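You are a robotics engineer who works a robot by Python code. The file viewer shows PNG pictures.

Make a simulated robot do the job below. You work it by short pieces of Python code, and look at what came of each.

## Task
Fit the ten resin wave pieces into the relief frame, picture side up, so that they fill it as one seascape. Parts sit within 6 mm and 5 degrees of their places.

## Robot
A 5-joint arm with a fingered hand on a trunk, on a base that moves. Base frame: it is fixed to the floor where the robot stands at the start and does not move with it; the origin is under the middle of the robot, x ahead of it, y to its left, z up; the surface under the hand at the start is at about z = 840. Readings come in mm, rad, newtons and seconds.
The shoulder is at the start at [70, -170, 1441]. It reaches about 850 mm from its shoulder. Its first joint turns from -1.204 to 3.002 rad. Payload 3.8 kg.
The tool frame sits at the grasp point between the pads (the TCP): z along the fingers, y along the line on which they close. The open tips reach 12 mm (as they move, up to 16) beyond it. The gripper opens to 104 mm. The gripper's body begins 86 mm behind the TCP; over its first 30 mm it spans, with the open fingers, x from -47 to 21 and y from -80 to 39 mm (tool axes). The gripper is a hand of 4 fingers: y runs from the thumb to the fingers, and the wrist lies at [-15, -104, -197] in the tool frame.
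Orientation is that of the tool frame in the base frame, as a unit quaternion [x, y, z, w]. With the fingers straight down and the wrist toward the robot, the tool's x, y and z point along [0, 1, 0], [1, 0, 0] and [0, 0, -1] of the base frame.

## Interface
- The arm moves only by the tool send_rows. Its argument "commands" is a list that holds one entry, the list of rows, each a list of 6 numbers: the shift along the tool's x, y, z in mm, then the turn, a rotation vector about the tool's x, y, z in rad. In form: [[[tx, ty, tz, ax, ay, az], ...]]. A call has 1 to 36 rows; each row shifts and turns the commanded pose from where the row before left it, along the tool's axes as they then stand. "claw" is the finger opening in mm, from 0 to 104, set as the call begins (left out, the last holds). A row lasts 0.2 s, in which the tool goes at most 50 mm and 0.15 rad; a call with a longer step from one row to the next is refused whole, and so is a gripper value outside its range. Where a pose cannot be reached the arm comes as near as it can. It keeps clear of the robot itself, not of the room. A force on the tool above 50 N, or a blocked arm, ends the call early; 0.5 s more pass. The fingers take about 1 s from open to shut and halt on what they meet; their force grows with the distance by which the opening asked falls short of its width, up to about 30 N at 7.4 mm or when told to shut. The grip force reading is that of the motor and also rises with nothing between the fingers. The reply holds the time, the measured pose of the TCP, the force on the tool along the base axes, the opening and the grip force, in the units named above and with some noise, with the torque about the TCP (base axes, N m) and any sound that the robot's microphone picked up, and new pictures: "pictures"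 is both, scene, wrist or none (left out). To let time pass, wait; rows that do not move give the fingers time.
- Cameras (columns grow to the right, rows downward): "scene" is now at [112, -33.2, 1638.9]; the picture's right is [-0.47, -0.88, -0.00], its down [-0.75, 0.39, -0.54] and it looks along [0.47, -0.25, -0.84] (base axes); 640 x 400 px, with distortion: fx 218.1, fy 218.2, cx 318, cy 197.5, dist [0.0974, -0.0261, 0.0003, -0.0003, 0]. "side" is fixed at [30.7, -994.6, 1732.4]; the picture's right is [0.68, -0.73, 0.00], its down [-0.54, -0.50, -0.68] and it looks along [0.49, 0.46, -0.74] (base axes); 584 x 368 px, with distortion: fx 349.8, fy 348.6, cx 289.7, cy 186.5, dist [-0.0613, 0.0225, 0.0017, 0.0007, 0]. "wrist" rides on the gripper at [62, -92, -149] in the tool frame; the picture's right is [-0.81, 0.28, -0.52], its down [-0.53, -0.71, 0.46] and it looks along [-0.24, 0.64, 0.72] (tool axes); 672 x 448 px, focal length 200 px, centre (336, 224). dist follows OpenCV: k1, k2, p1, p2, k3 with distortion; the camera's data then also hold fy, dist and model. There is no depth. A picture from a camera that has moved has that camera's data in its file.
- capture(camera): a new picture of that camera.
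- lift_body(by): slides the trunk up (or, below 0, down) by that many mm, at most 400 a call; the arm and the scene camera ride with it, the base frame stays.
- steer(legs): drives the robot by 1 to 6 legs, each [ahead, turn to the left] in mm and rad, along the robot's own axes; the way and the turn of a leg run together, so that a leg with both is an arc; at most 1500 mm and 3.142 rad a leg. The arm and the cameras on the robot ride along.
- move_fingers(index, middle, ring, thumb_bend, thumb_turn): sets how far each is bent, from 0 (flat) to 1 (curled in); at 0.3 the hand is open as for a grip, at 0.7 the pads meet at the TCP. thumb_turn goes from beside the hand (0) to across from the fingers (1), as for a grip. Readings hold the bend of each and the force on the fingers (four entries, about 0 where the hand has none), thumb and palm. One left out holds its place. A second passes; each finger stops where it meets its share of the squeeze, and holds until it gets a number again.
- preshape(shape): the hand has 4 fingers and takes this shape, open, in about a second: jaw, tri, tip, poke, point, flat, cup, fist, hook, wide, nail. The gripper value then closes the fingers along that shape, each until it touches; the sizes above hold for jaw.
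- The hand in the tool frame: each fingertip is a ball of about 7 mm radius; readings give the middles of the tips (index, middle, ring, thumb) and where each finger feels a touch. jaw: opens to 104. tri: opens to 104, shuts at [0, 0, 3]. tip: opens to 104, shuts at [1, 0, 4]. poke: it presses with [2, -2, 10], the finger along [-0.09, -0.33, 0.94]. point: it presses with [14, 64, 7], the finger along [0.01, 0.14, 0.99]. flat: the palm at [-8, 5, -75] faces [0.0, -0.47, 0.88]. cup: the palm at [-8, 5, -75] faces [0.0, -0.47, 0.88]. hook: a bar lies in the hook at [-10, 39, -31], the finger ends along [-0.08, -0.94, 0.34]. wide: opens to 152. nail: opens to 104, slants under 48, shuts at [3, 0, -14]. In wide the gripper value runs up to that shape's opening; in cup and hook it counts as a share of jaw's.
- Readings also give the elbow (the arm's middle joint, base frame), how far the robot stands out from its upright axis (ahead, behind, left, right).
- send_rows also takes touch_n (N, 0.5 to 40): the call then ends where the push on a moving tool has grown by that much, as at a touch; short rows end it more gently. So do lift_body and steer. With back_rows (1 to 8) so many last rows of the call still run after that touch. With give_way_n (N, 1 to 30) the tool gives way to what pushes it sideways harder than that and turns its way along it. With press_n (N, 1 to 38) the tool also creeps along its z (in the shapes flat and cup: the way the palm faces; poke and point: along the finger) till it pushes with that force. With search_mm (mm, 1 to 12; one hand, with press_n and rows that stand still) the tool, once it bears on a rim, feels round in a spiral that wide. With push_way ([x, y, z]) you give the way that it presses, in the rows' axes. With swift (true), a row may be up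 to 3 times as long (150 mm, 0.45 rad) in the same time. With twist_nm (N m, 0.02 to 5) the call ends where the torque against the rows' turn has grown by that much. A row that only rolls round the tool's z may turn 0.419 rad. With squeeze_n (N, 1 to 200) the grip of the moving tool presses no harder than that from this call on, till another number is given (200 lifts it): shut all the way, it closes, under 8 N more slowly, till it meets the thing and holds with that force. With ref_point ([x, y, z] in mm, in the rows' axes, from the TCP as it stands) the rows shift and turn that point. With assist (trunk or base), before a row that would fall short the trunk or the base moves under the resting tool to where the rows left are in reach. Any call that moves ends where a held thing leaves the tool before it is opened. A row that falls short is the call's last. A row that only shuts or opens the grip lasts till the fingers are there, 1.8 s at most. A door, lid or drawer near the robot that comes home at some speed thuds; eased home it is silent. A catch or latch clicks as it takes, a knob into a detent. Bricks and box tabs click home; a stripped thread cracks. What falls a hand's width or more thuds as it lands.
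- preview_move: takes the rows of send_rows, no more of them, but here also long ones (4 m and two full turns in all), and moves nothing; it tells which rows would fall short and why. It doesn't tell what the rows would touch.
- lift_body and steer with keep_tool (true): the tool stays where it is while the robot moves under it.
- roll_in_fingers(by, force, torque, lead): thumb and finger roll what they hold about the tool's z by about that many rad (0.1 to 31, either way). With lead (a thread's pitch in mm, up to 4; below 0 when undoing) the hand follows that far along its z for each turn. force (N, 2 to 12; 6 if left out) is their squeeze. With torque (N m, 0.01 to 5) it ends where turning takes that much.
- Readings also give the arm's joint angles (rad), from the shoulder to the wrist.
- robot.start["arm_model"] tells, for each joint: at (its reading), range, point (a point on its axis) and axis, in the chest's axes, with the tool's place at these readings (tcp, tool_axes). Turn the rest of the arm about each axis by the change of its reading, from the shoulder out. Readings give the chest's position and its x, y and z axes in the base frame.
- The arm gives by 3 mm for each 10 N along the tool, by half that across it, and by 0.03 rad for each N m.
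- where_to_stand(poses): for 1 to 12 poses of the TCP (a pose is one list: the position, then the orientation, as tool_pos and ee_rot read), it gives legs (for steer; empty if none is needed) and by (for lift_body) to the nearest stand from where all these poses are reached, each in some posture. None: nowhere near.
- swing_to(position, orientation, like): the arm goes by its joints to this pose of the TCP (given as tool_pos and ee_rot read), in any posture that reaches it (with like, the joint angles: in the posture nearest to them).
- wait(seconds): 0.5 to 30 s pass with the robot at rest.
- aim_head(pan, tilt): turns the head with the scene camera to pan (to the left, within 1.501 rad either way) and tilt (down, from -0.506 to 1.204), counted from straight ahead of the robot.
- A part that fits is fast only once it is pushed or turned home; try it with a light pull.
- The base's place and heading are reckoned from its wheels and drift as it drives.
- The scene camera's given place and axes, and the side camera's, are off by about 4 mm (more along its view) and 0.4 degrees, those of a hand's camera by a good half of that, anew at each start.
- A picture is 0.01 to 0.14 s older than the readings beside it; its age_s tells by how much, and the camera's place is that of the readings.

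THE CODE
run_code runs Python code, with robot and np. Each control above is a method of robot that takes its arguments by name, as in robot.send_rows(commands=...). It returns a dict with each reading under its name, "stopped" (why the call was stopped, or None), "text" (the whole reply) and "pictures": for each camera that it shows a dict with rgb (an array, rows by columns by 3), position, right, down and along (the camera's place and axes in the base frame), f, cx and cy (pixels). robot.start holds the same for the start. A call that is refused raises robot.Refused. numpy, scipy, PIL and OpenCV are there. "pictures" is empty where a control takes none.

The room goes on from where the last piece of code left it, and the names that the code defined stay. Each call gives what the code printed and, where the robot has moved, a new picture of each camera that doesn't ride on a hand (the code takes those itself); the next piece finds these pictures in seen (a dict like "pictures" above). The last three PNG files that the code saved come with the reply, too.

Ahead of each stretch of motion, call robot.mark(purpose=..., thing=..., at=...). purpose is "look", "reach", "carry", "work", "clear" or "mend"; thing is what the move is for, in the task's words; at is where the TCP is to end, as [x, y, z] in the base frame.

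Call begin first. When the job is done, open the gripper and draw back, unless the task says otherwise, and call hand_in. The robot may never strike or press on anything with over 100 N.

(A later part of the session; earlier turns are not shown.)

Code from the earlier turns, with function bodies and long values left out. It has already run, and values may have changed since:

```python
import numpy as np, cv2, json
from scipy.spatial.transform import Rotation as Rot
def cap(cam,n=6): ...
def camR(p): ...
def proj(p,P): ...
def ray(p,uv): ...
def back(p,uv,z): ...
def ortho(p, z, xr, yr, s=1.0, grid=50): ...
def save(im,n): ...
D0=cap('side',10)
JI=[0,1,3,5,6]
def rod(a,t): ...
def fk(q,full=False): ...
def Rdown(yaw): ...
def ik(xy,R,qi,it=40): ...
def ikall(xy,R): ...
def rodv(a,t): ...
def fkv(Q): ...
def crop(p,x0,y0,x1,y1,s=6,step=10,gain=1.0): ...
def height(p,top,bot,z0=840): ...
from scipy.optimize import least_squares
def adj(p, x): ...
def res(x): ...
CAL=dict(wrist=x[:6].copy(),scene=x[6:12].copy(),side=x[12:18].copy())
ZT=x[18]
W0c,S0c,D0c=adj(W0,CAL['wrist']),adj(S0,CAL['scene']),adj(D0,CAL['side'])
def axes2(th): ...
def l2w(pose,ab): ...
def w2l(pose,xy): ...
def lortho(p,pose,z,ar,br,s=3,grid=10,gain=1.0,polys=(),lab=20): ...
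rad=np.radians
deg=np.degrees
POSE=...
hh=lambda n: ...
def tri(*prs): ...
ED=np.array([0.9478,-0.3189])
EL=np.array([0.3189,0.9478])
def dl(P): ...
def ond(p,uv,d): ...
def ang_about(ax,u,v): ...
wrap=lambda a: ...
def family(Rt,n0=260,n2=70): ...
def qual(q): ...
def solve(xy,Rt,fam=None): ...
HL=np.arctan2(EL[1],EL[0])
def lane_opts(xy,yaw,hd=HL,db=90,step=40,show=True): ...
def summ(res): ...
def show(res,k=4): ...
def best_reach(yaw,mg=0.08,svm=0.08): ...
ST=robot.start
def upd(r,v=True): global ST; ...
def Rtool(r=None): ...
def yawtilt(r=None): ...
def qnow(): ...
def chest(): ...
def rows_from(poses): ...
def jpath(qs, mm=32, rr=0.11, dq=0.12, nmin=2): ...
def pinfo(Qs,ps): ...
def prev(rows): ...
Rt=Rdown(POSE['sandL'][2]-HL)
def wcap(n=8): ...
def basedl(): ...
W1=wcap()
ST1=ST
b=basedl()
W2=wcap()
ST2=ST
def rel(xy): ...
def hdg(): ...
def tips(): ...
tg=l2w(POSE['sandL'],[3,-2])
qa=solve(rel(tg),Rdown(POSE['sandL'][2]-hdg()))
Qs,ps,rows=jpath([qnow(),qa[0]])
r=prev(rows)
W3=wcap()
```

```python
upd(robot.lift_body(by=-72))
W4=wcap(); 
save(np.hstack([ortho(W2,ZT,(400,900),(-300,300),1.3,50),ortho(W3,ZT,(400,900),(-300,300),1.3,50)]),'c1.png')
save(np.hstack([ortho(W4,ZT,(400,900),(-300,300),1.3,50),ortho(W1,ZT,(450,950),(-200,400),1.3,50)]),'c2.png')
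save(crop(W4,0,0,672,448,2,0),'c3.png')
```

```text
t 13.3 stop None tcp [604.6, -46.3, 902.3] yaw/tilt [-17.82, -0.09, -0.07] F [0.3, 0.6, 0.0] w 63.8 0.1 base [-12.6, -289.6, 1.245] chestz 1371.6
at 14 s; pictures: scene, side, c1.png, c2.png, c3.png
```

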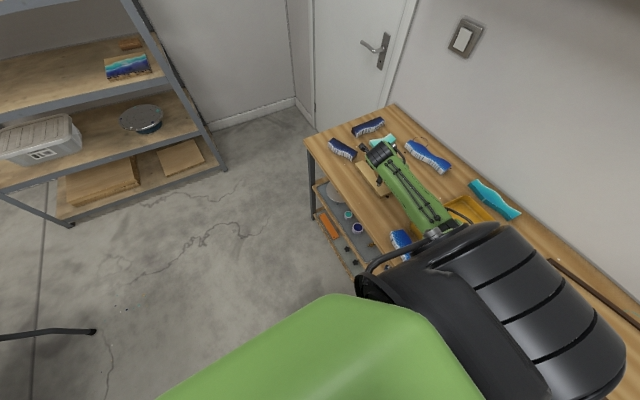

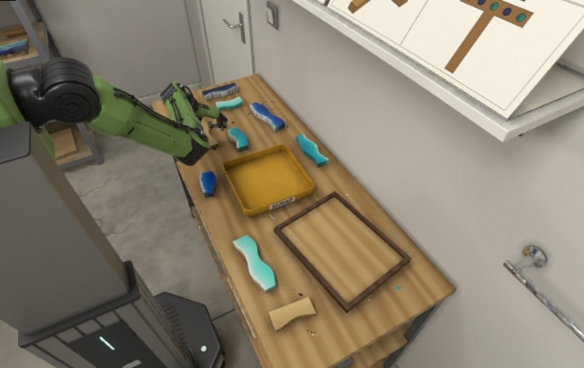

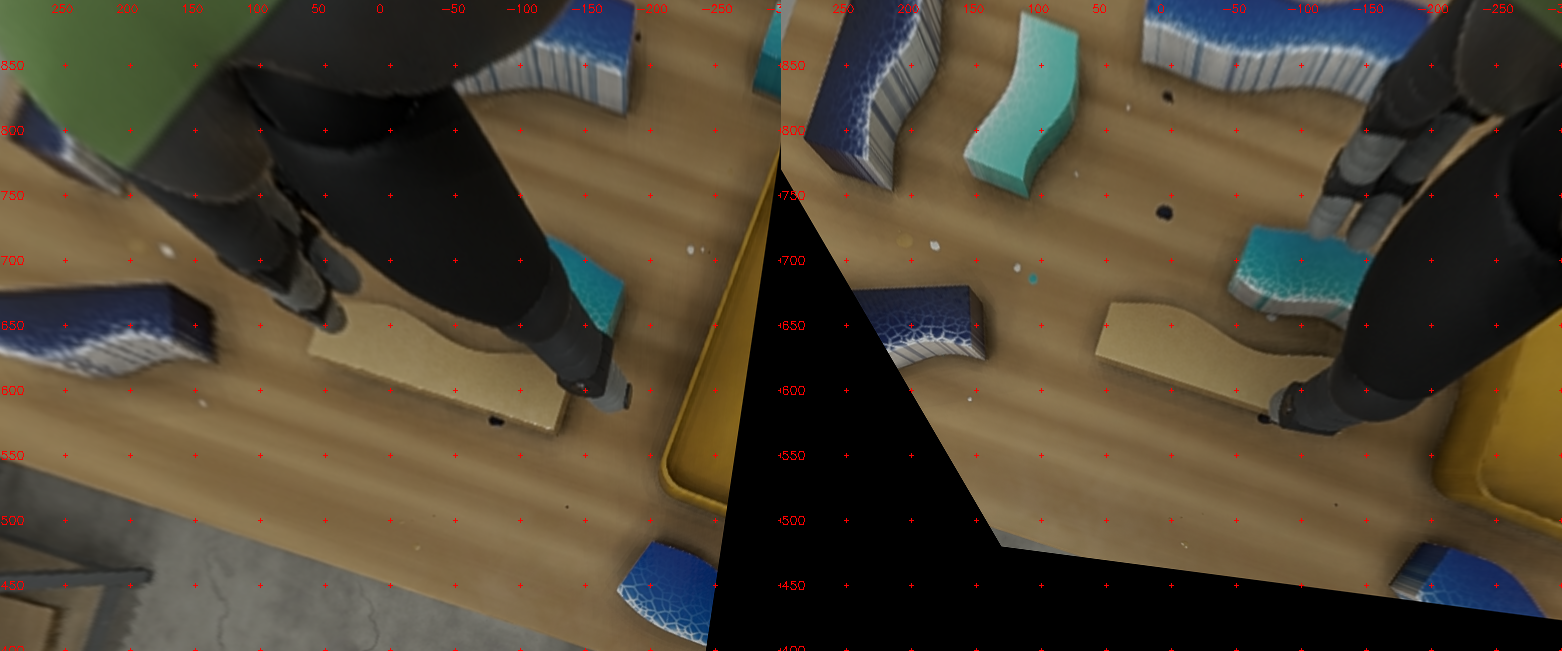

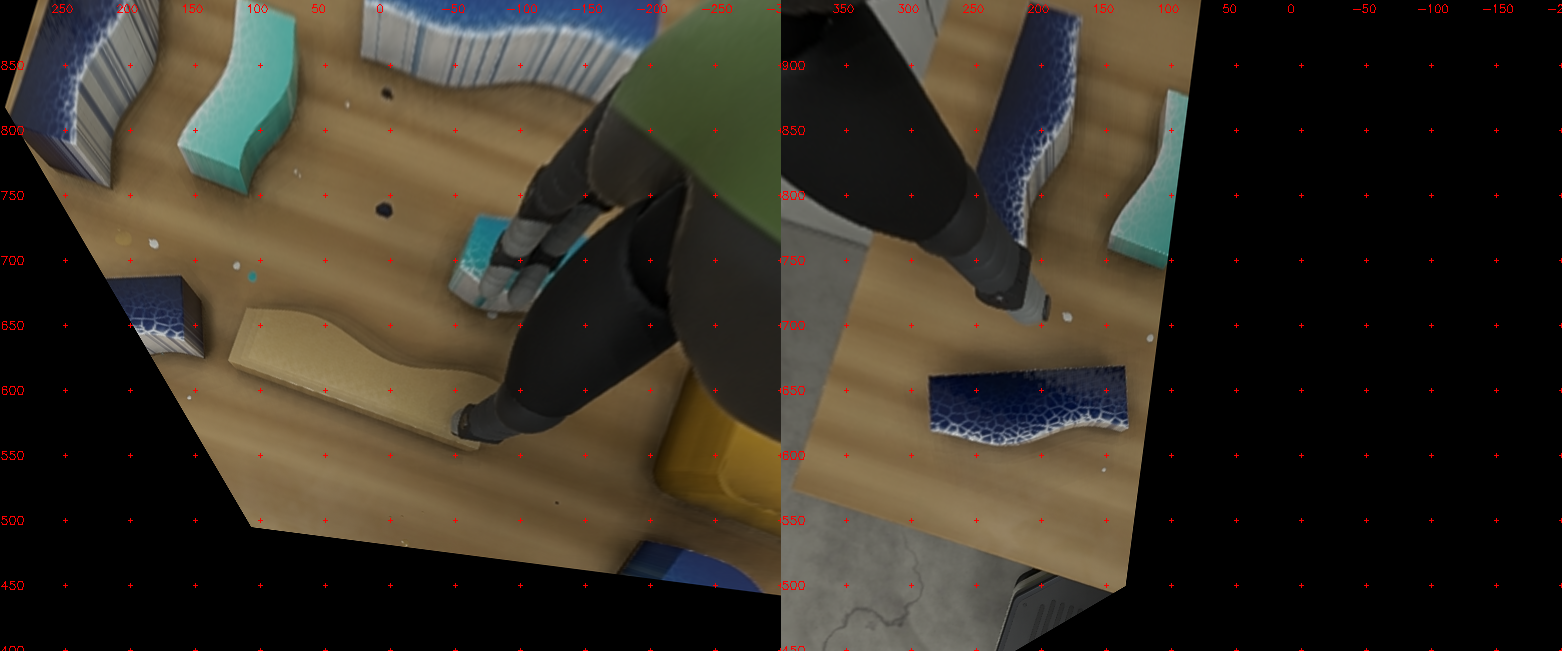

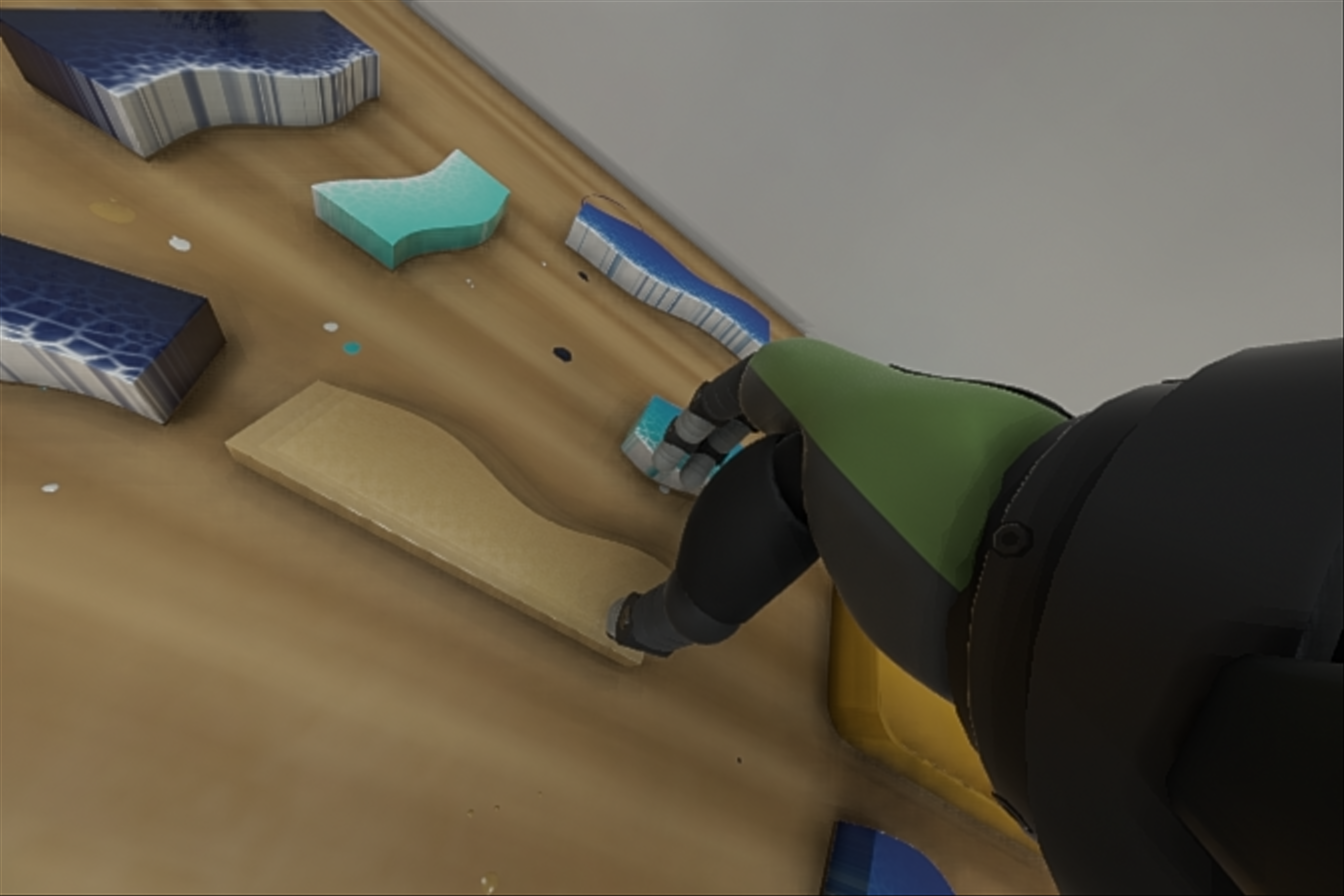

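```python
W5=wcap(); S5=adj(cap('scene',6),CAL['scene']); D5=adj(cap('side',6),CAL['side'])
save(crop(W5,0,0,672,448,2,0),'c1.png')
save(np.hstack([crop(D0,150,60,340,220,4,0),crop(D5,150,60,340,220,4,0)]),'c2.png')
save(np.vstack([lortho(W,POSE['sandL'],ZT+16,(-220,120),(-60,70),4,gain=1.3) for W in (W4,W5)]),'c3.png')
```

```text
at 14 s; pictures: c1.png, c2.png, c3.png
```

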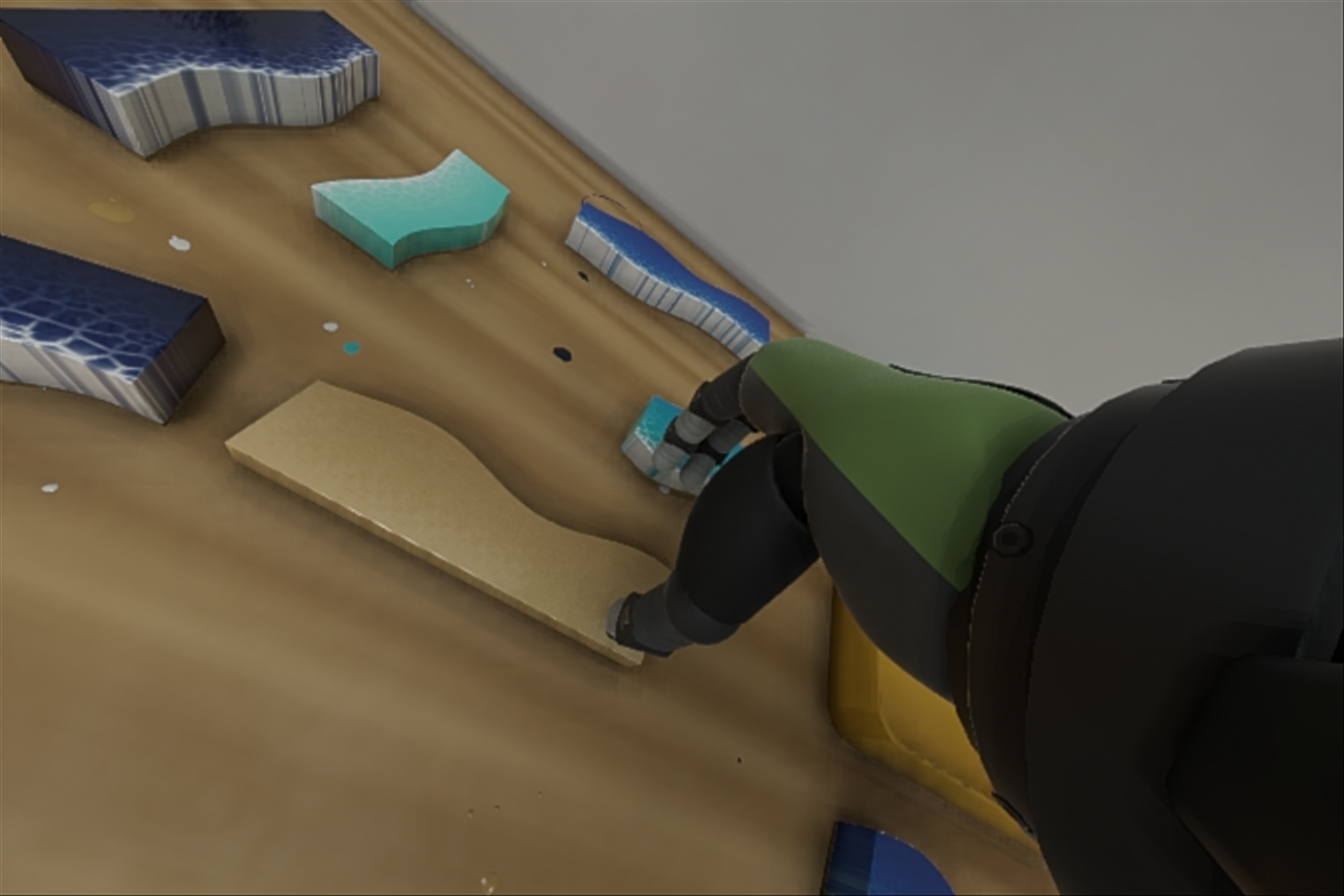

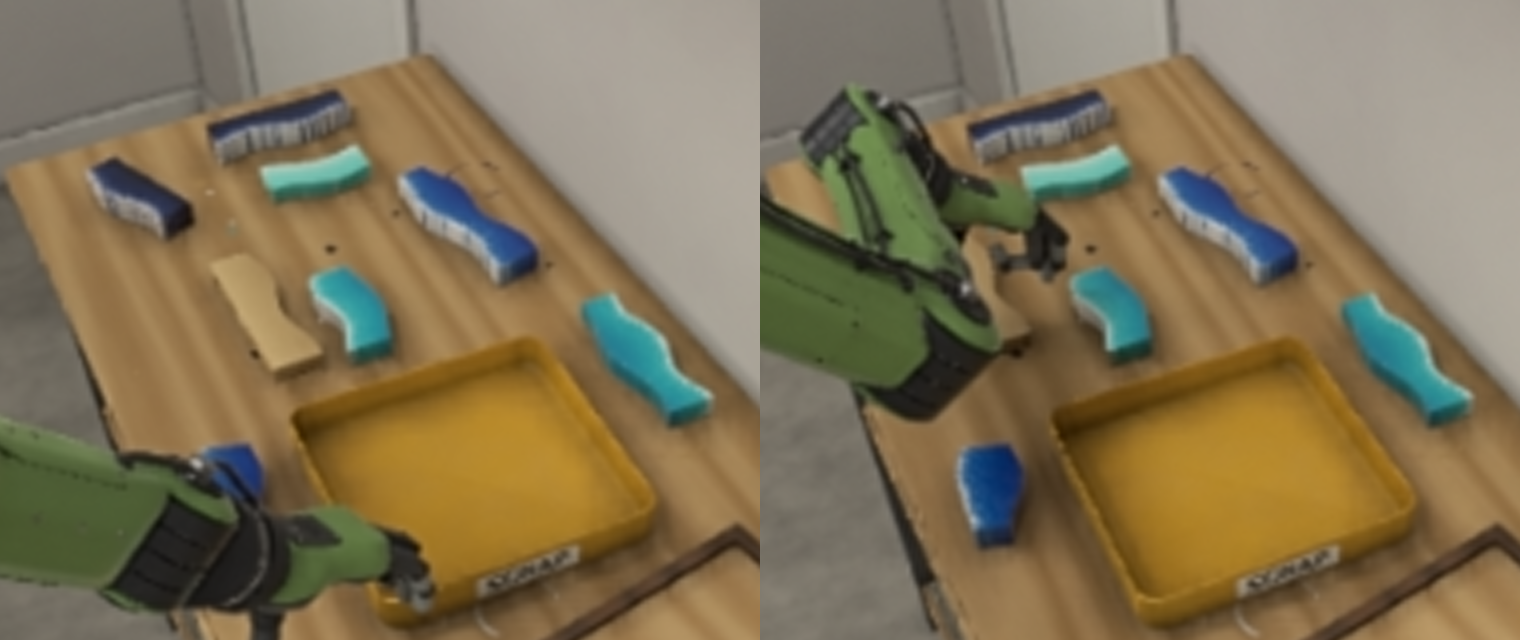

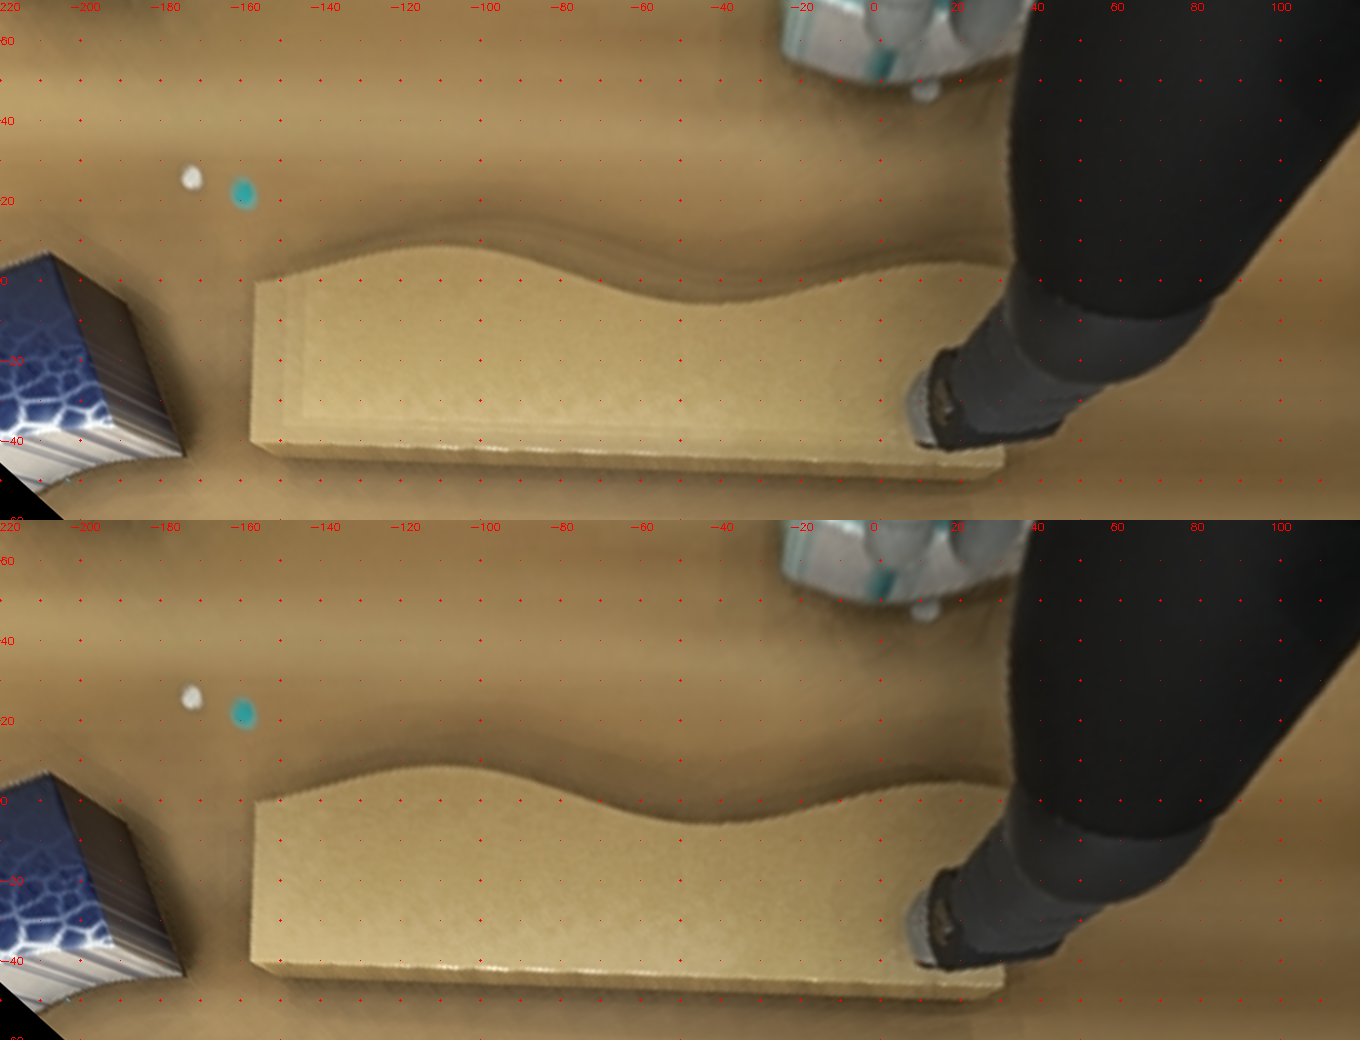

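```python
def spot(p,xy,z,R=9,sign=0):
    s=4; g=np.arange(-R,R+1e-6,1/s); X,Y=np.meshgrid(g,g,indexing='ij'); xy=np.array(xy,float)
    for it in range(2):
        P=np.dstack([X+xy[0],Y+xy[1],np.full_like(X,z)]); uv=proj(p,P).astype(np.float32)
        im=cv2.remap(p['rgb'].astype(np.float32),uv[...,0],uv[...,1],cv2.INTER_LINEAR)
        rr=np.hypot(X,Y); ring=(rr>R-1.5)&(rr<=R)
        A=np.c_[np.ones(ring.sum()),X[ring],Y[ring]]; co=np.linalg.lstsq(A,im[ring],rcond=None)[0]
        d=np.linalg.norm(im-(co[0]+X[...,None]*co[1]+Y[...,None]*co[2]),axis=2)*(rr<=R)
        w=np.clip(d-0.45*d.max(),0,0.3*d.max()); xy=xy+np.array([(w*X).sum(),(w*Y).sum()])/w.sum()
    return proj(p,np.r_[xy,z]),xy,d.max()
SP={'w1':((712,182),'1 2 3 5'),'w2':((695,118),'1 3 5'),'teal':((686,106),'3 5'),'k1':((737,5),'0 3 5'),'k2':((826,3),'0 3 5'),'w3':((593,154),'1 2 3 5'),
'k3':((512,-127),'0 2 3 5'),'w4':((818,33),'3 5'),'k4':((577,-76),'0 2'),'w5':((707,-229),'2')}
WS={0:W0c,1:W1,2:W2,3:W3,5:W5}
init={('w1',1):(707,180),('w1',2):(708,172),('w2',1):(690,116),('w3',1):(589,152),('w3',2):(591,145),('k3',2):(510,-136),('k4',2):(577,-81),('k1',0):(732,-1),('k2',0):(821,-4),('k4',0):(573,-76),('k3',0):back(W0c,(122,87.8),ZT)[0,:2]}
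OB=[]
for k,(xy,vs) in SP.items():
    for v in map(int,vs.split()):
        uv,c,dm=spot(WS[v],init.get((k,v),xy),ZT,7 if k in('k3','w3','w4','w2','teal') else 11); OB.append((k,v,uv)); print(k,v,c.round(1),int(dm))
```

```text
w1 1 [706.4 180. ] 126
w1 2 [707.2 171.6] 120
w1 3 [711.3 182. ] 139
w1 5 [712.8 182. ] 137
w2 1 [690.1 115.6] 150
w2 3 [694.1 118.5] 124
w2 5 [695.9 118.3] 119
teal 3 [685.7 106.4] 98
teal 5 [687.4 106.2] 102
k1 0 [731.7  -1.5] 131
k1 3 [736.6   5.1] 142
k1 5 [738.6   4.6] 127
k2 0 [820.4  -5.5] 74
k2 3 [825.8   2.7] 116
k2 5 [828.2   2.7] 112
w3 1 [588.8 151.9] 122
w3 2 [590.2 144.4] 69
w3 3 [593.  155.1] 157
w3 5 [594.3 154.8] 146
k3 0 [ 506.4 -130.6] 42
k3 2 [ 510.4 -135.9] 86
k3 3 [ 512.  -126.6] 67
k3 5 [ 513.6 -128. ] 63
w4 3 [817.4  33.3] 100
w4 5 [819.6  32.8] 101
k4 0 [573.2 -76.4] 130
k4 2 [576.5 -81.3] 156
w5 2 [ 708.1 -231.7] 115
at 14 s; pictures: none, as the robot has not moved
```

```python
for i in range(8):
    c=robot.capture(camera='wrist'); p=c['pictures']['wrist']; print(p['position'],p['along'],p['right'],p['age_s'],c['taken'] if i==0 else '')
print(ST['text'])
for W in (W0c,W1,W2,W3,W4,W5):
    R=camR(W); print(W['position'].round(1),R[2])
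for s,W in ((ST1,W1),(ST2,W2),(ST,W5)):
    print(Rtool(s).T@(W['position']-s['tool_pos']), Rtool(s).T@camR(W)[2])
```

```text
[ 536.6   39.9 1050.3] [ 0.538 -0.43  -0.725] [ 0.016 -0.855  0.519] 0.09 
[ 536.6   39.9 1050.3] [ 0.538 -0.43  -0.725] [ 0.016 -0.855  0.519] 0.09 
[ 536.6   39.9 1050.3] [ 0.538 -0.43  -0.725] [ 0.016 -0.855  0.519] 0.09 
[ 536.6   39.9 1050.3] [ 0.538 -0.43  -0.725] [ 0.016 -0.855  0.519] 0.09 
[ 536.6   39.9 1050.3] [ 0.538 -0.43  -0.725] [ 0.016 -0.855  0.519] 0.09 
[ 536.6   39.9 1050.3] [ 0.538 -0.43  -0.725] [ 0.016 -0.855  0.519] 0.09 
[ 536.6   39.9 1050.3] [ 0.538 -0.43  -0.725] [ 0.016 -0.855  0.519] 0.09 
[ 536.6   39.9 1050.3] [ 0.538 -0.43  -0.725] [ 0.016 -0.855  0.519] 0.09 
t: 13.3
tool_pos: [604.6, -46.3, 902.3]
ee_rot: [0.808, 0.589, -0.001, 0.0]
ft_force: [0.3, 0.6, 0.0]
wrist_torque: [-0.02, 0.0, 0.03]
gripper_width: 63.8
finger_force: 0.1
shape: tri
bend: [0.45, 0.46, 0.95, 0.46, 0.99]
finger forces: [0.0, 0.0, 0.0, 0.1, 0.0, 0.1]
fingertips: [[8.9, 39.4, 3.1], [-7.3, 38.8, 4.7], [-25.2, -7.3, -55.1], [-0.1, -38.5, 2.6]]
joint angles: [0.099, 0.646, 0.0, 1.527, 0.0, -1.595, 1.494]
elbow: [387.3, -291.4, 1103.8]
trunk travel left (down, up): [-822.0, 118.0]
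robot x, y, heading: [-12.6, -289.6, 1.245]
stands out: [504.0, 272.0, 309.0, 574.0]
chest position: [-9.9, -287.9, 1371.6]
chest axes: [[0.3233, 0.9463, 0.0001], [-0.9463, 0.3233, 0.0001], [0.0, -0.0001, 1.0]]
head pan, tilt: [-0.485, 1.004]
[ 256.9 -425.6 1128.4] [ 0.646 -0.24  -0.724]
[ 594.6  192.6 1128.3] [ 0.425  0.542 -0.725]
[ 476.  -184.1 1128.9] [ 0.436  0.534 -0.724]
[ 535.5   40.  1120.9] [ 0.541 -0.43  -0.722]
[ 537.    38.9 1049.8] [ 0.54  -0.427 -0.725]
[ 537.1   38.9 1049.8] [ 0.54  -0.427 -0.725]
[  60.203  -91.536 -147.816] [-0.238  0.645  0.726]
[  61.349  -92.27  -147.255] [-0.24   0.646  0.724]
[  60.232  -90.539 -147.447] [-0.24   0.646  0.724]
at 14 s; pictures: none, as the robot has not moved
```

```python
pw=robot.start['pictures']['wrist']
MR=Rtool(robot.start).T@camR(pw).T      # camera axes in tool frame (start pose is exact)
print(MR.T, Rtool(robot.start).T@(pw['position']-robot.start['tool_pos']))
MT=np.array([62,-92,-148.6])
def tool_from_cam(p):
    R=camR(p).T@MR.T; return p['position']-R@MT,R
raw=cap('wrist',8); tp,tR=tool_from_cam(raw); print(tp,tR)
def tipsover(p,tp,tR,box=(290,190,380,340),s=7):
    im=crop(p,*box,s,10,2.0)
    for t in np.array(ST['fingertips'])[[0,1,3]]:
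        P=tp+tR@t; d=P-p['position']; d/=np.linalg.norm(d); e1=np.cross(d,[0,0,1]); e1/=np.linalg.norm(e1); e2=np.cross(d,e1)
        a=np.linspace(0,2*np.pi,40); uv=proj(p,P+7*(np.cos(a)[:,None]*e1+np.sin(a)[:,None]*e2))
        cv2.polylines(im,[np.int32((uv-box[:2])*s*16)],True,(255,255,0),1,cv2.LINE_AA,4)
    return im
save(np.hstack([tipsover(raw,tp,tR),tipsover(adj(raw,CAL['wrist']),tp,tR)]),'c1.png')
```

```text
[[-0.811  0.274 -0.517]
 [-0.532 -0.713  0.456]
 [-0.243  0.645  0.725]] [  62.2  -92.2 -148.1]
[604.888 -47.52  901.691] [[ 0.305  0.952 -0.003]
 [ 0.952 -0.305 -0.002]
 [-0.003 -0.002 -1.   ]]
at 14 s; pictures: c1.png
```

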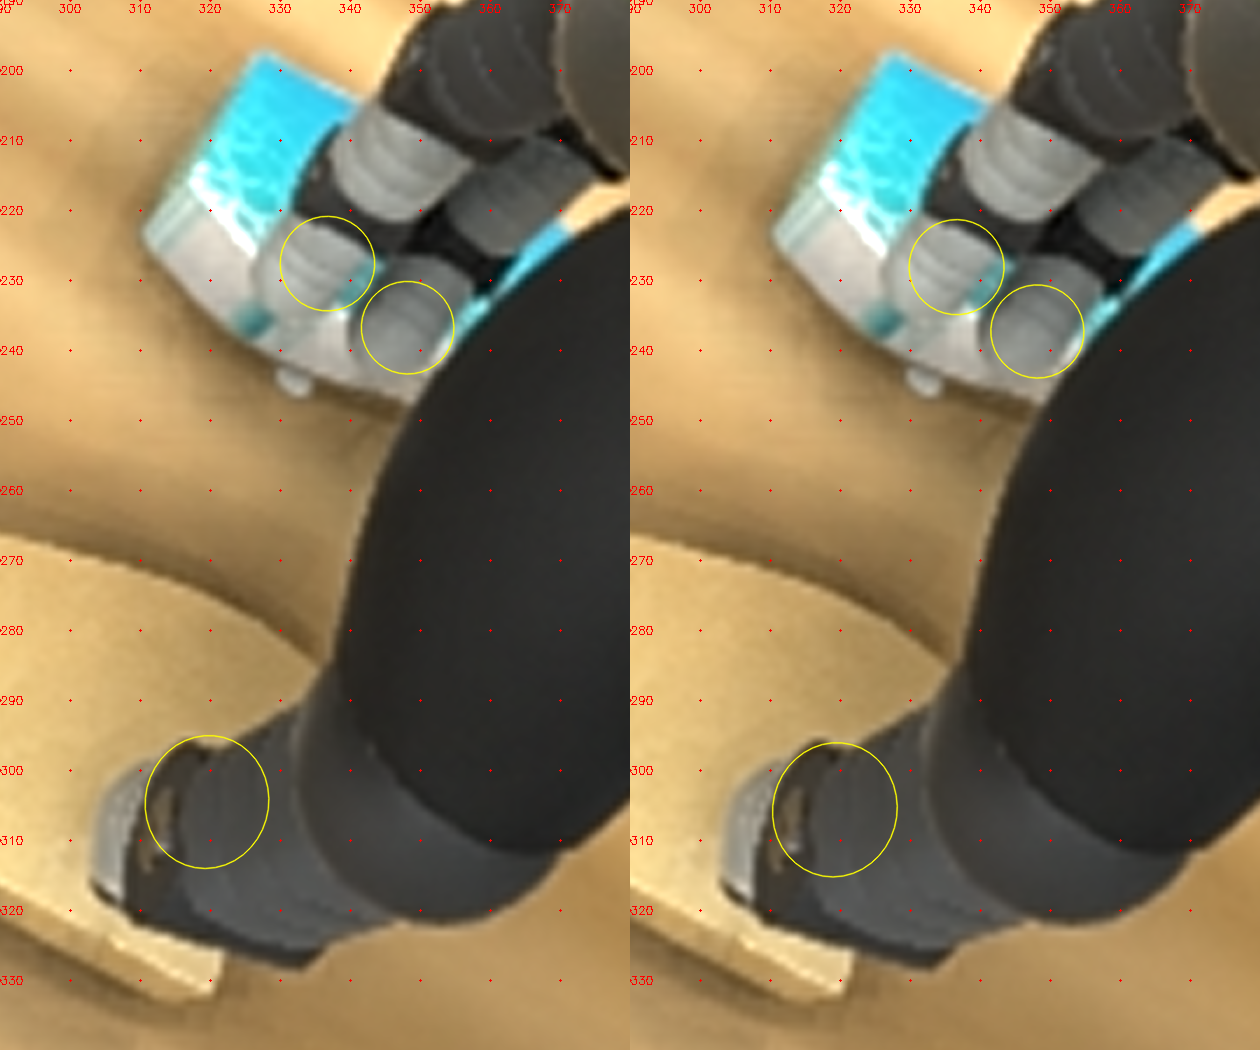

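```python
from scipy.interpolate import CubicSpline
from scipy.ndimage import map_coordinates, gaussian_filter1d
def mkmodel(front,backc,K=None,sf=False,sb=False):
    f=np.array(front,float); b=np.array(backc,float); a0=(f[0,0]+b[0,0])/2; a1=(f[-1,0]+b[-1,0])/2
    K=K or int(round((a1-a0)/24))+1
    def kn(c,st):
        if st: return np.array([c[:,1].mean()])
        return CubicSpline(c[:,0],c[:,1])(np.linspace(a0,a1,K))
    return dict(a=np.array([a0,a1]),f=kn(f,sf),b=kn(b,sb))
def curve(m,k,a,nu=0):
    v=m[k]
    if len(v)==1: return np.full(np.shape(a),v[0] if nu==0 else 0.)
    return CubicSpline(np.linspace(*m['a'],len(v)),v)(a,nu)
def boundary(m,nl=60,ns=12,trim=0.03):
    u=np.linspace(trim/2,1-trim/2,nl); a=m['a'][0]+u*(m['a'][1]-m['a'][0]); v=np.linspace(trim*3,1-trim*3,ns)
    P=[];N=[]
    s=curve(m,'f',a,1); P.append(np.c_[a,curve(m,'f',a)]); N.append(np.c_[s,-np.ones(nl)])
    f,b=curve(m,'f',m['a'][1]),curve(m,'b',m['a'][1]); P.append(np.c_[np.full(ns,m['a'][1]),f+v*(b-f)]); N.append(np.tile([1.,0],(ns,1)))
    a=a[::-1]; s=curve(m,'b',a,1); P.append(np.c_[a,curve(m,'b',a)]); N.append(np.c_[-s,np.ones(nl)])
    f,b=curve(m,'f',m['a'][0]),curve(m,'b',m['a'][0]); P.append(np.c_[np.full(ns,m['a'][0]),b+v*(f-b)]); N.append(np.tile([-1.,0],(ns,1)))
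    N=np.vstack(N); return np.vstack(P),N/np.linalg.norm(N,axis=1)[:,None]
def outline(m): return boundary(m,50,2,0)[0]
def centroid(m):
    a=np.linspace(*m['a'],200); f,b=curve(m,'f',a),curve(m,'b',a); w=b-f
    return np.array([(a*w).sum(),((f+b)/2*w).sum()])/w.sum()
HANDPOLY=np.array([(672,165),(535,200),(445,178),(400,164),(372,173),(343,192),(326,210),(320,232),(330,248),(336,262),(333,283),(299,297),(299,320),(335,333),(372,318),(411,286),(425,318),(472,352),(486,402),(516,448),(672,448)],np.int32)
def handmask(poly=None):
    M=np.zeros((448,672),np.uint8); cv2.fillPoly(M,[HANDPOLY if poly is None else np.array(poly,np.int32)],1); return M
def edges(p,xy,nrm,z,w,mask=None,sig=0.5,along=1.5):
    t=np.arange(-w-1.5,w+1.51,0.2); tg=np.c_[-nrm[:,1],nrm[:,0]]; prof=0; bad=np.zeros(len(xy),bool); Hh,Ww=p['rgb'].shape[:2]
    for o in (-along,0,along):
        Pp=xy[:,None]+t[None,:,None]*nrm[:,None]+o*tg[:,None]; uv=proj(p,np.dstack([Pp,np.full(Pp.shape[:2],z)])).astype(np.float32)
        prof=prof+cv2.remap(p['rgb'].astype(np.float32),uv[...,0],uv[...,1],cv2.INTER_CUBIC)/3
        bad|=((uv[...,0]<2)|(uv[...,0]>Ww-3)|(uv[...,1]<2)|(uv[...,1]>Hh-3)).any(1)
        if mask is not None: bad|=cv2.remap(mask,uv[...,0],uv[...,1],cv2.INTER_NEAREST).any(1)
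    g=np.linalg.norm(gaussian_filter1d(prof,sig/0.2,axis=1,order=1,mode='nearest'),axis=2)/0.2
    g2=g*(np.abs(t)<=w+0.01)*(1-0.35*(t/w)**2); i=g2.argmax(1); i=np.clip(i,1,len(t)-2); r=np.arange(len(xy))
    for _ in range(3): i=np.clip(i+(g[r,i+1]>g[r,i])*1-(g[r,i-1]>g[r,i])*1,1,len(t)-2)
    den=g[r,i-1]-2*g[r,i]+g[r,i+1]; off=t[i]+0.2*np.clip(0.5*(g[r,i-1]-g[r,i+1])/np.minimum(den,-1e-6),-1,1)
    ok=~bad&(g[r,i]>2.0)&(np.abs(off)<w)
    return xy+off[:,None]*nrm,ok,g[r,i]
def dirw(pose,N): ea,eb=axes2(pose[2]); return N[:,:1]*ea+N[:,1:]*eb
def fit(p,m,pose,z,ws=(3,2,1.5),shape=False,mask=None,keep=None,freez=False,v=True,prior=1.5):
    pose=np.array(pose,float); m0={k:x.copy() for k,x in m.items()}; m={k:x.copy() for k,x in m.items()}; nf,nb=len(m['f']),len(m['b'])
    for w in ws:
        P,N=boundary(m); E,ok,g=edges(p,l2w(pose,P),dirw(pose,N),z,w,mask)
        if keep is not None: ok&=keep(P,N)
        c=p['position']; z0=z
        def unpack(x):
            mm=m
            if shape: mm=dict(a=m['a']+x[4:6],f=m['f']+x[6:6+nf],b=m['b']+x[6+nf:])
            return pose+x[:3]*[1,1,0.01],z0+x[3],mm
        def rs(x):
            ps,zz,mm=unpack(x); E2=c[:2]+(E-c[:2])*(zz-c[2])/(z0-c[2]); P2,N2=boundary(mm)
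            r=np.sum((w2l(ps,E2)-P2)*N2,1)[ok]/0.3
            e=[x[:3]/30,[x[3]/(3 if freez else 1e-3)]]
            if shape: e+=[(mm[k]-m0[k])/prior for k in 'afb']
            return np.concatenate([r]+e)
        s=least_squares(rs,np.zeros(4+(2+nf+nb)*shape),loss='soft_l1'); pose,z,m=unpack(s.x)
    r=s.fun[:ok.sum()]*0.3
    if v: print('fit',pose[:2].round(1),round(deg(pose[2]),2),'z',round(z,1),'n',ok.sum(),'med|r|',np.median(np.abs(r)).round(2),'L',np.diff(m['a']).round(1))
    return pose,m,z,w2l(pose,E[ok])
def showfit(p,m,pose,z,pts=None,s=6,pad=15,gain=1.3):
    o=outline(m); ar=(np.floor(o[:,0].min()-pad),o[:,0].max()+pad); br=(o[:,1].min()-pad,np.ceil(o[:,1].max()+pad))
    im=lortho(p,pose,z,ar,br,s,gain=gain,polys=[o])
    if pts is not None:
        for a,b in pts: cv2.circle(im,(int(round((a-ar[0])*s)),int(round((br[1]-b)*s))),1,(255,255,0),-1)
    return im
def stack(ims,horiz=False):
    if horiz:
        h=max(i.shape[0] for i in ims); return np.hstack([np.pad(i,((0,h-i.shape[0]),(0,4),(0,0))) for i in ims])
    w=max(i.shape[1] for i in ims); return np.vstack([np.pad(i,((0,4),(0,w-i.shape[1]),(0,0))) for i in ims])
MODEL={}; HM=handmask()
oldp=np.array(POSE['sandL']); POSE['sandL']=np.r_[l2w(oldp,[-63,-21]),oldp[2]-rad(1.8)]
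pts=np.array([(-156.3,-0.3),(-135,5.5),(-110,8.7),(-85,3.5),(-60,-3.5),(-42,-5.7),(-20,-3),(0,2),(18,4.5),(32,3)])
bk=w2l(POSE['sandL'],l2w(oldp,pts))
MODEL['sandL']=mkmodel([(-94,-22.3),(94.5,-22.3)],bk,sf=True)
ps,m,z,E=fit(W5,MODEL['sandL'],POSE['sandL'],ZT+16,(2,1.5),True,HM); POSE['sandL']=ps; MODEL['sandL']=m
print(m,centroid(m)); save(showfit(W5,m,ps,z,E),'c1.png')
```

```text
fit [606.   22.6] -19.64 z 857.4 n 123 med|r| 0.04 L [187.8]
{'a': array([-93.68 ,  94.077]), 'f': array([-22.478]), 'b': array([17.198, 24.037, 28.228, 24.804, 18.006, 16.058, 21.376, 27.523, 26.384])} [0.636 0.396]
at 14 s; pictures: c1.png
```

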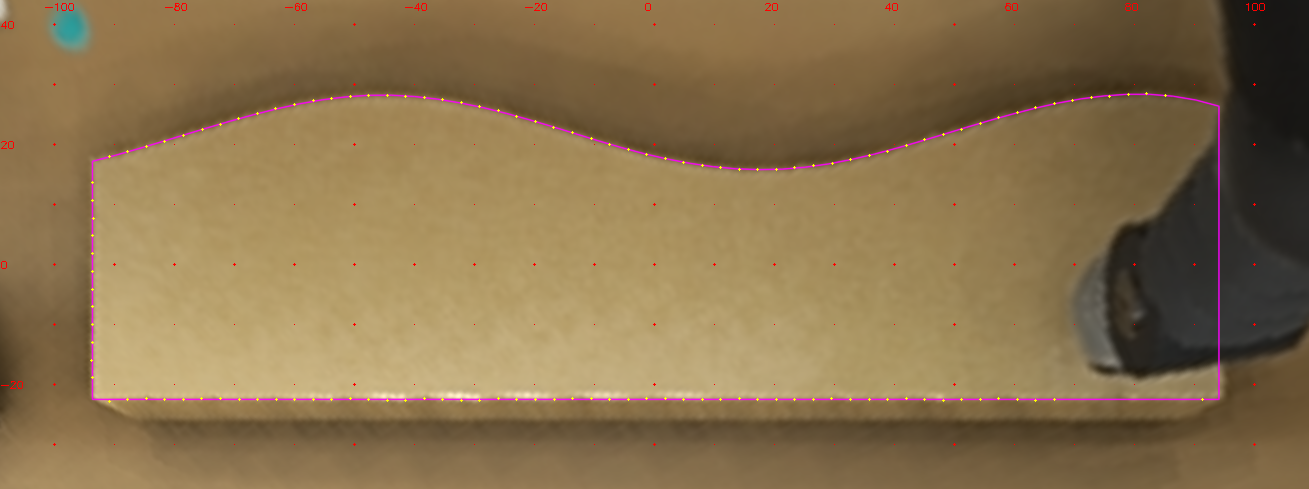

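```python
MT=np.array([61.8,-91.8,-148.6])
def tool_now():
    return tool_from_cam(robot.capture(camera='wrist')['pictures']['wrist'])
def plan_to(xy,Rw,tcur=None):
    # posture that brings the TCP over xy with orientation Rw, relative to the measured pose
    tp,tR=tcur if tcur is not None else (np.array(ST['tool_pos']),Rtool())
    q=qnow(); p,R=fk(q); c,C=chest()
    dp=C.T@np.r_[np.array(xy)-tp[:2],0]; Rg=(C.T@Rw@tR.T@C)@R
    r=ik(p[:2]+dp[:2],Rg,q,60)
    if r is None: return None
    return r[0],r[1]-p[2]
g=l2w(POSE['sandL'],[7,-2.8]); print(g,rel(g))
r=plan_to(g,Rdown(POSE['sandL'][2])); print(r, qual(r[0]) if r else None)
for dx in (40,60,80):
    qq=solve(rel(g)-[dx,0],Rdown(POSE['sandL'][2]-hdg())); print(dx,qq,[qual(q) for q in qq])
```

```text
[601.056  16.968] [ 486.018 -479.584]
None None
40 [array([ 0.205,  0.657,  1.683, -1.855,  1.457])] [{'z': -394, 'sv': np.float64(0.156), 'mg': np.float64(0.15), 'el': 137}]
60 [array([ 0.11 ,  0.649,  1.671, -1.767,  1.515])] [{'z': -432, 'sv': np.float64(0.185), 'mg': np.float64(0.24), 'el': 167}]
80 [array([ 0.029,  0.646,  1.667, -1.698,  1.564])] [{'z': -461, 'sv': np.float64(0.2), 'mg': np.float64(0.31), 'el': 191}]
at 14 s; pictures: none, as the robot has not moved
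```

```python
def still(n=6,t=0.5):
    upd(robot.wait(seconds=t),False); raw=cap('wrist',n); global TC; TC=tool_from_cam(raw); return adj(raw,CAL['wrist'])
def go_to(xy,Rw,tcur=None,claw=None,maxdrop=25,**kw):
    q,dz=plan_to(xy,Rw,tcur); Qs,ps,rows=jpath([qnow(),q]); print('dz',round(dz,1),qual(q),'rows',len(rows))
    assert min(p[2] for p,R in ps)-ps[0][0][2]>-maxdrop
    r=robot.preview_move(commands=[rows]); assert 'every row' in r['text'],r['text']
    if claw is not None: kw['claw']=claw
    return upd(robot.send_rows(commands=[rows],**kw))
robot.mark(purpose='reach',thing='long sand wave piece',at=[601,17,861])
upd(robot.steer(legs=[[80,0]]))
go_to(g,Rdown(POSE['sandL'][2]))
W6=still(); ps,m,z,E=fit(W6,MODEL['sandL'],POSE['sandL'],ZT+16,(4,2,1.5),False,HM)
ps2,m,z2,E=fit(W6,MODEL['sandL'],ps,ZT+16,(1.5,),False,HM,freez=True)
print('tcp in piece',w2l(ps,TC[0]),TC[0],deg(np.arctan2(TC[1][1,1],TC[1][0,1])-ps[2]))
save(showfit(W6,m,ps,z,E),'c1.png')
```

```text
t 15.3 stop None tcp [630.2, 27.1, 901.9] yaw/tilt [-17.73, -0.02, -0.16] F [0.5, -0.1, -0.1] w 63.8 0.1 base [16.5, -212.7, 1.242] chestz 1371.6
dz 14.4 {'z': -456, 'sv': np.float64(0.199), 'mg': np.float64(0.29), 'el': 186} rows 2
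t 16.2 stop None tcp [602.6, 17.9, 915.7] yaw/tilt [-19.63, -0.04, 0.25] F [-0.4, -1.0, -0.3] w 63.8 0.0 base [16.5, -212.7, 1.242] chestz 1371.9
fit [606.   22.5] -19.48 z 857.4 n 88 med|r| 0.05 L [187.8]
fit [606.   22.5] -19.48 z 857.5 n 88 med|r| 0.05 L [187.8]
tcp in piece [ 5.801 -2.756] [601.508  17.922 916.358] -0.10002714677974117
at 17 s; pictures: scene, side, c1.png
```

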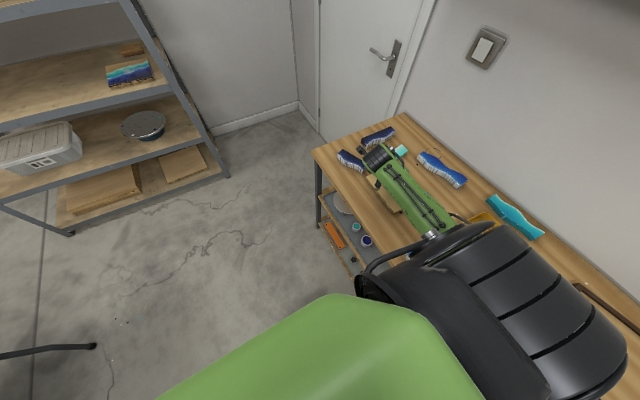

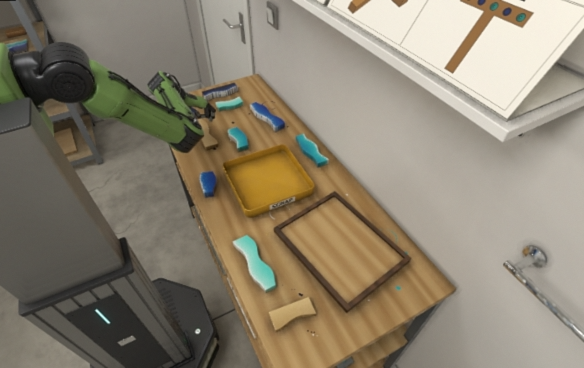

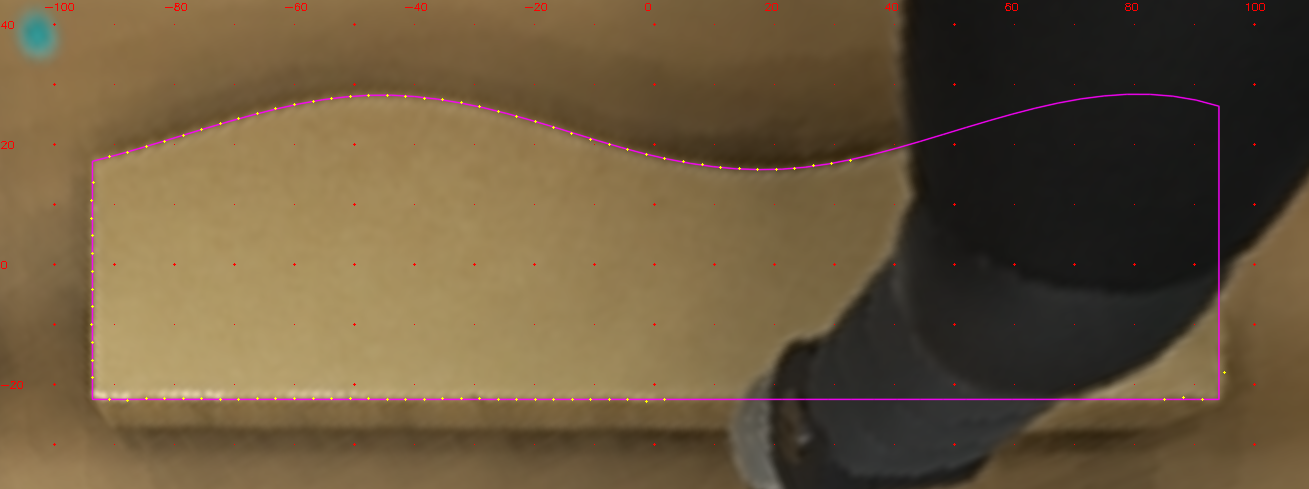

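```python
upd(robot.lift_body(by=-52))
upd(robot.lift_body(by=-16,touch_n=2.0)); tips(); print(ST['text'][:400])
W7=still(); print(TC[0],ST['ft_force']); tips()
ps,m,z,E=fit(W7,MODEL['sandL'],ps,ZT+16,(3,1.5),False,HM,freez=True)
print('tcp in piece',w2l(ps,TC[0]))
save(crop(W7,100,150,450,448,3.5,0,1.4),'c1.png')
```

```text
t 17.9 stop None tcp [600.9, 17.9, 864.6] yaw/tilt [-19.63, -0.13, 0.19] F [-0.5, -0.1, -0.3] w 63.8 0.1 base [16.5, -212.7, 1.242] chestz 1320.6
t 19.5 stop the force on the tool changed by as much as was asked; the commanded pose is now the measured one tcp [601.4, 17.7, 850.8] yaw/tilt [-19.63, -0.2, 0.28] F [0.1, -0.2, 0.4] w 63.7 0.0 base [16.5, -212.7, 1.242] chestz 1305.8
tips [[8.9, 39.4, 3.1], [-7.3, 38.8, 4.7], [-25.2, -7.3, -55.1], [0.2, -39.4, 3.4]] bend [0.45, 0.45, 0.95, 0.46, 0.99] ff [0.1, 0.3, 0.0, 0.0, 0.0, 0.1]
t: 19.5
tool_pos: [601.4, 17.7, 850.8]
ee_rot: [0.817, 0.576, 0.0, 0.003]
ft_force: [0.1, -0.2, 0.4]
wrist_torque: [0.0, -0.03, 0.0]
gripper_width: 63.7
finger_force: 0.0
shape: tri
bend: [0.45, 0.45, 0.95, 0.46, 0.99]
finger forces: [0.1, 0.3, 0.0, 0.0, 0.0, 0.1]
fingertips: [[8.9, 39.4, 3.1], [-7.3, 38.8, 4.7], [-25.2, -7.3, -55.1], [0.2, -39.4, 3.4]]
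joint angles: [0.037, 0.651, 0.0, 1.679, 0.0
[600.28   18.556 851.787] [0.3, 0.2, -0.2]
tips [[8.9, 39.4, 3.1], [-7.3, 38.8, 4.7], [-25.2, -7.3, -55.1], [0.2, -39.4, 3.4]] bend [0.45, 0.45, 0.95, 0.46, 0.99] ff [0.0, 0.4, 0.0, 0.0, 0.0, 0.0]
fit [604.6  22.8] -19.51 z 858.1 n 83 med|r| 0.06 L [187.8]
tcp in piece [ 5.396 -2.626]
at 20 s; pictures: scene, side, c1.png
```

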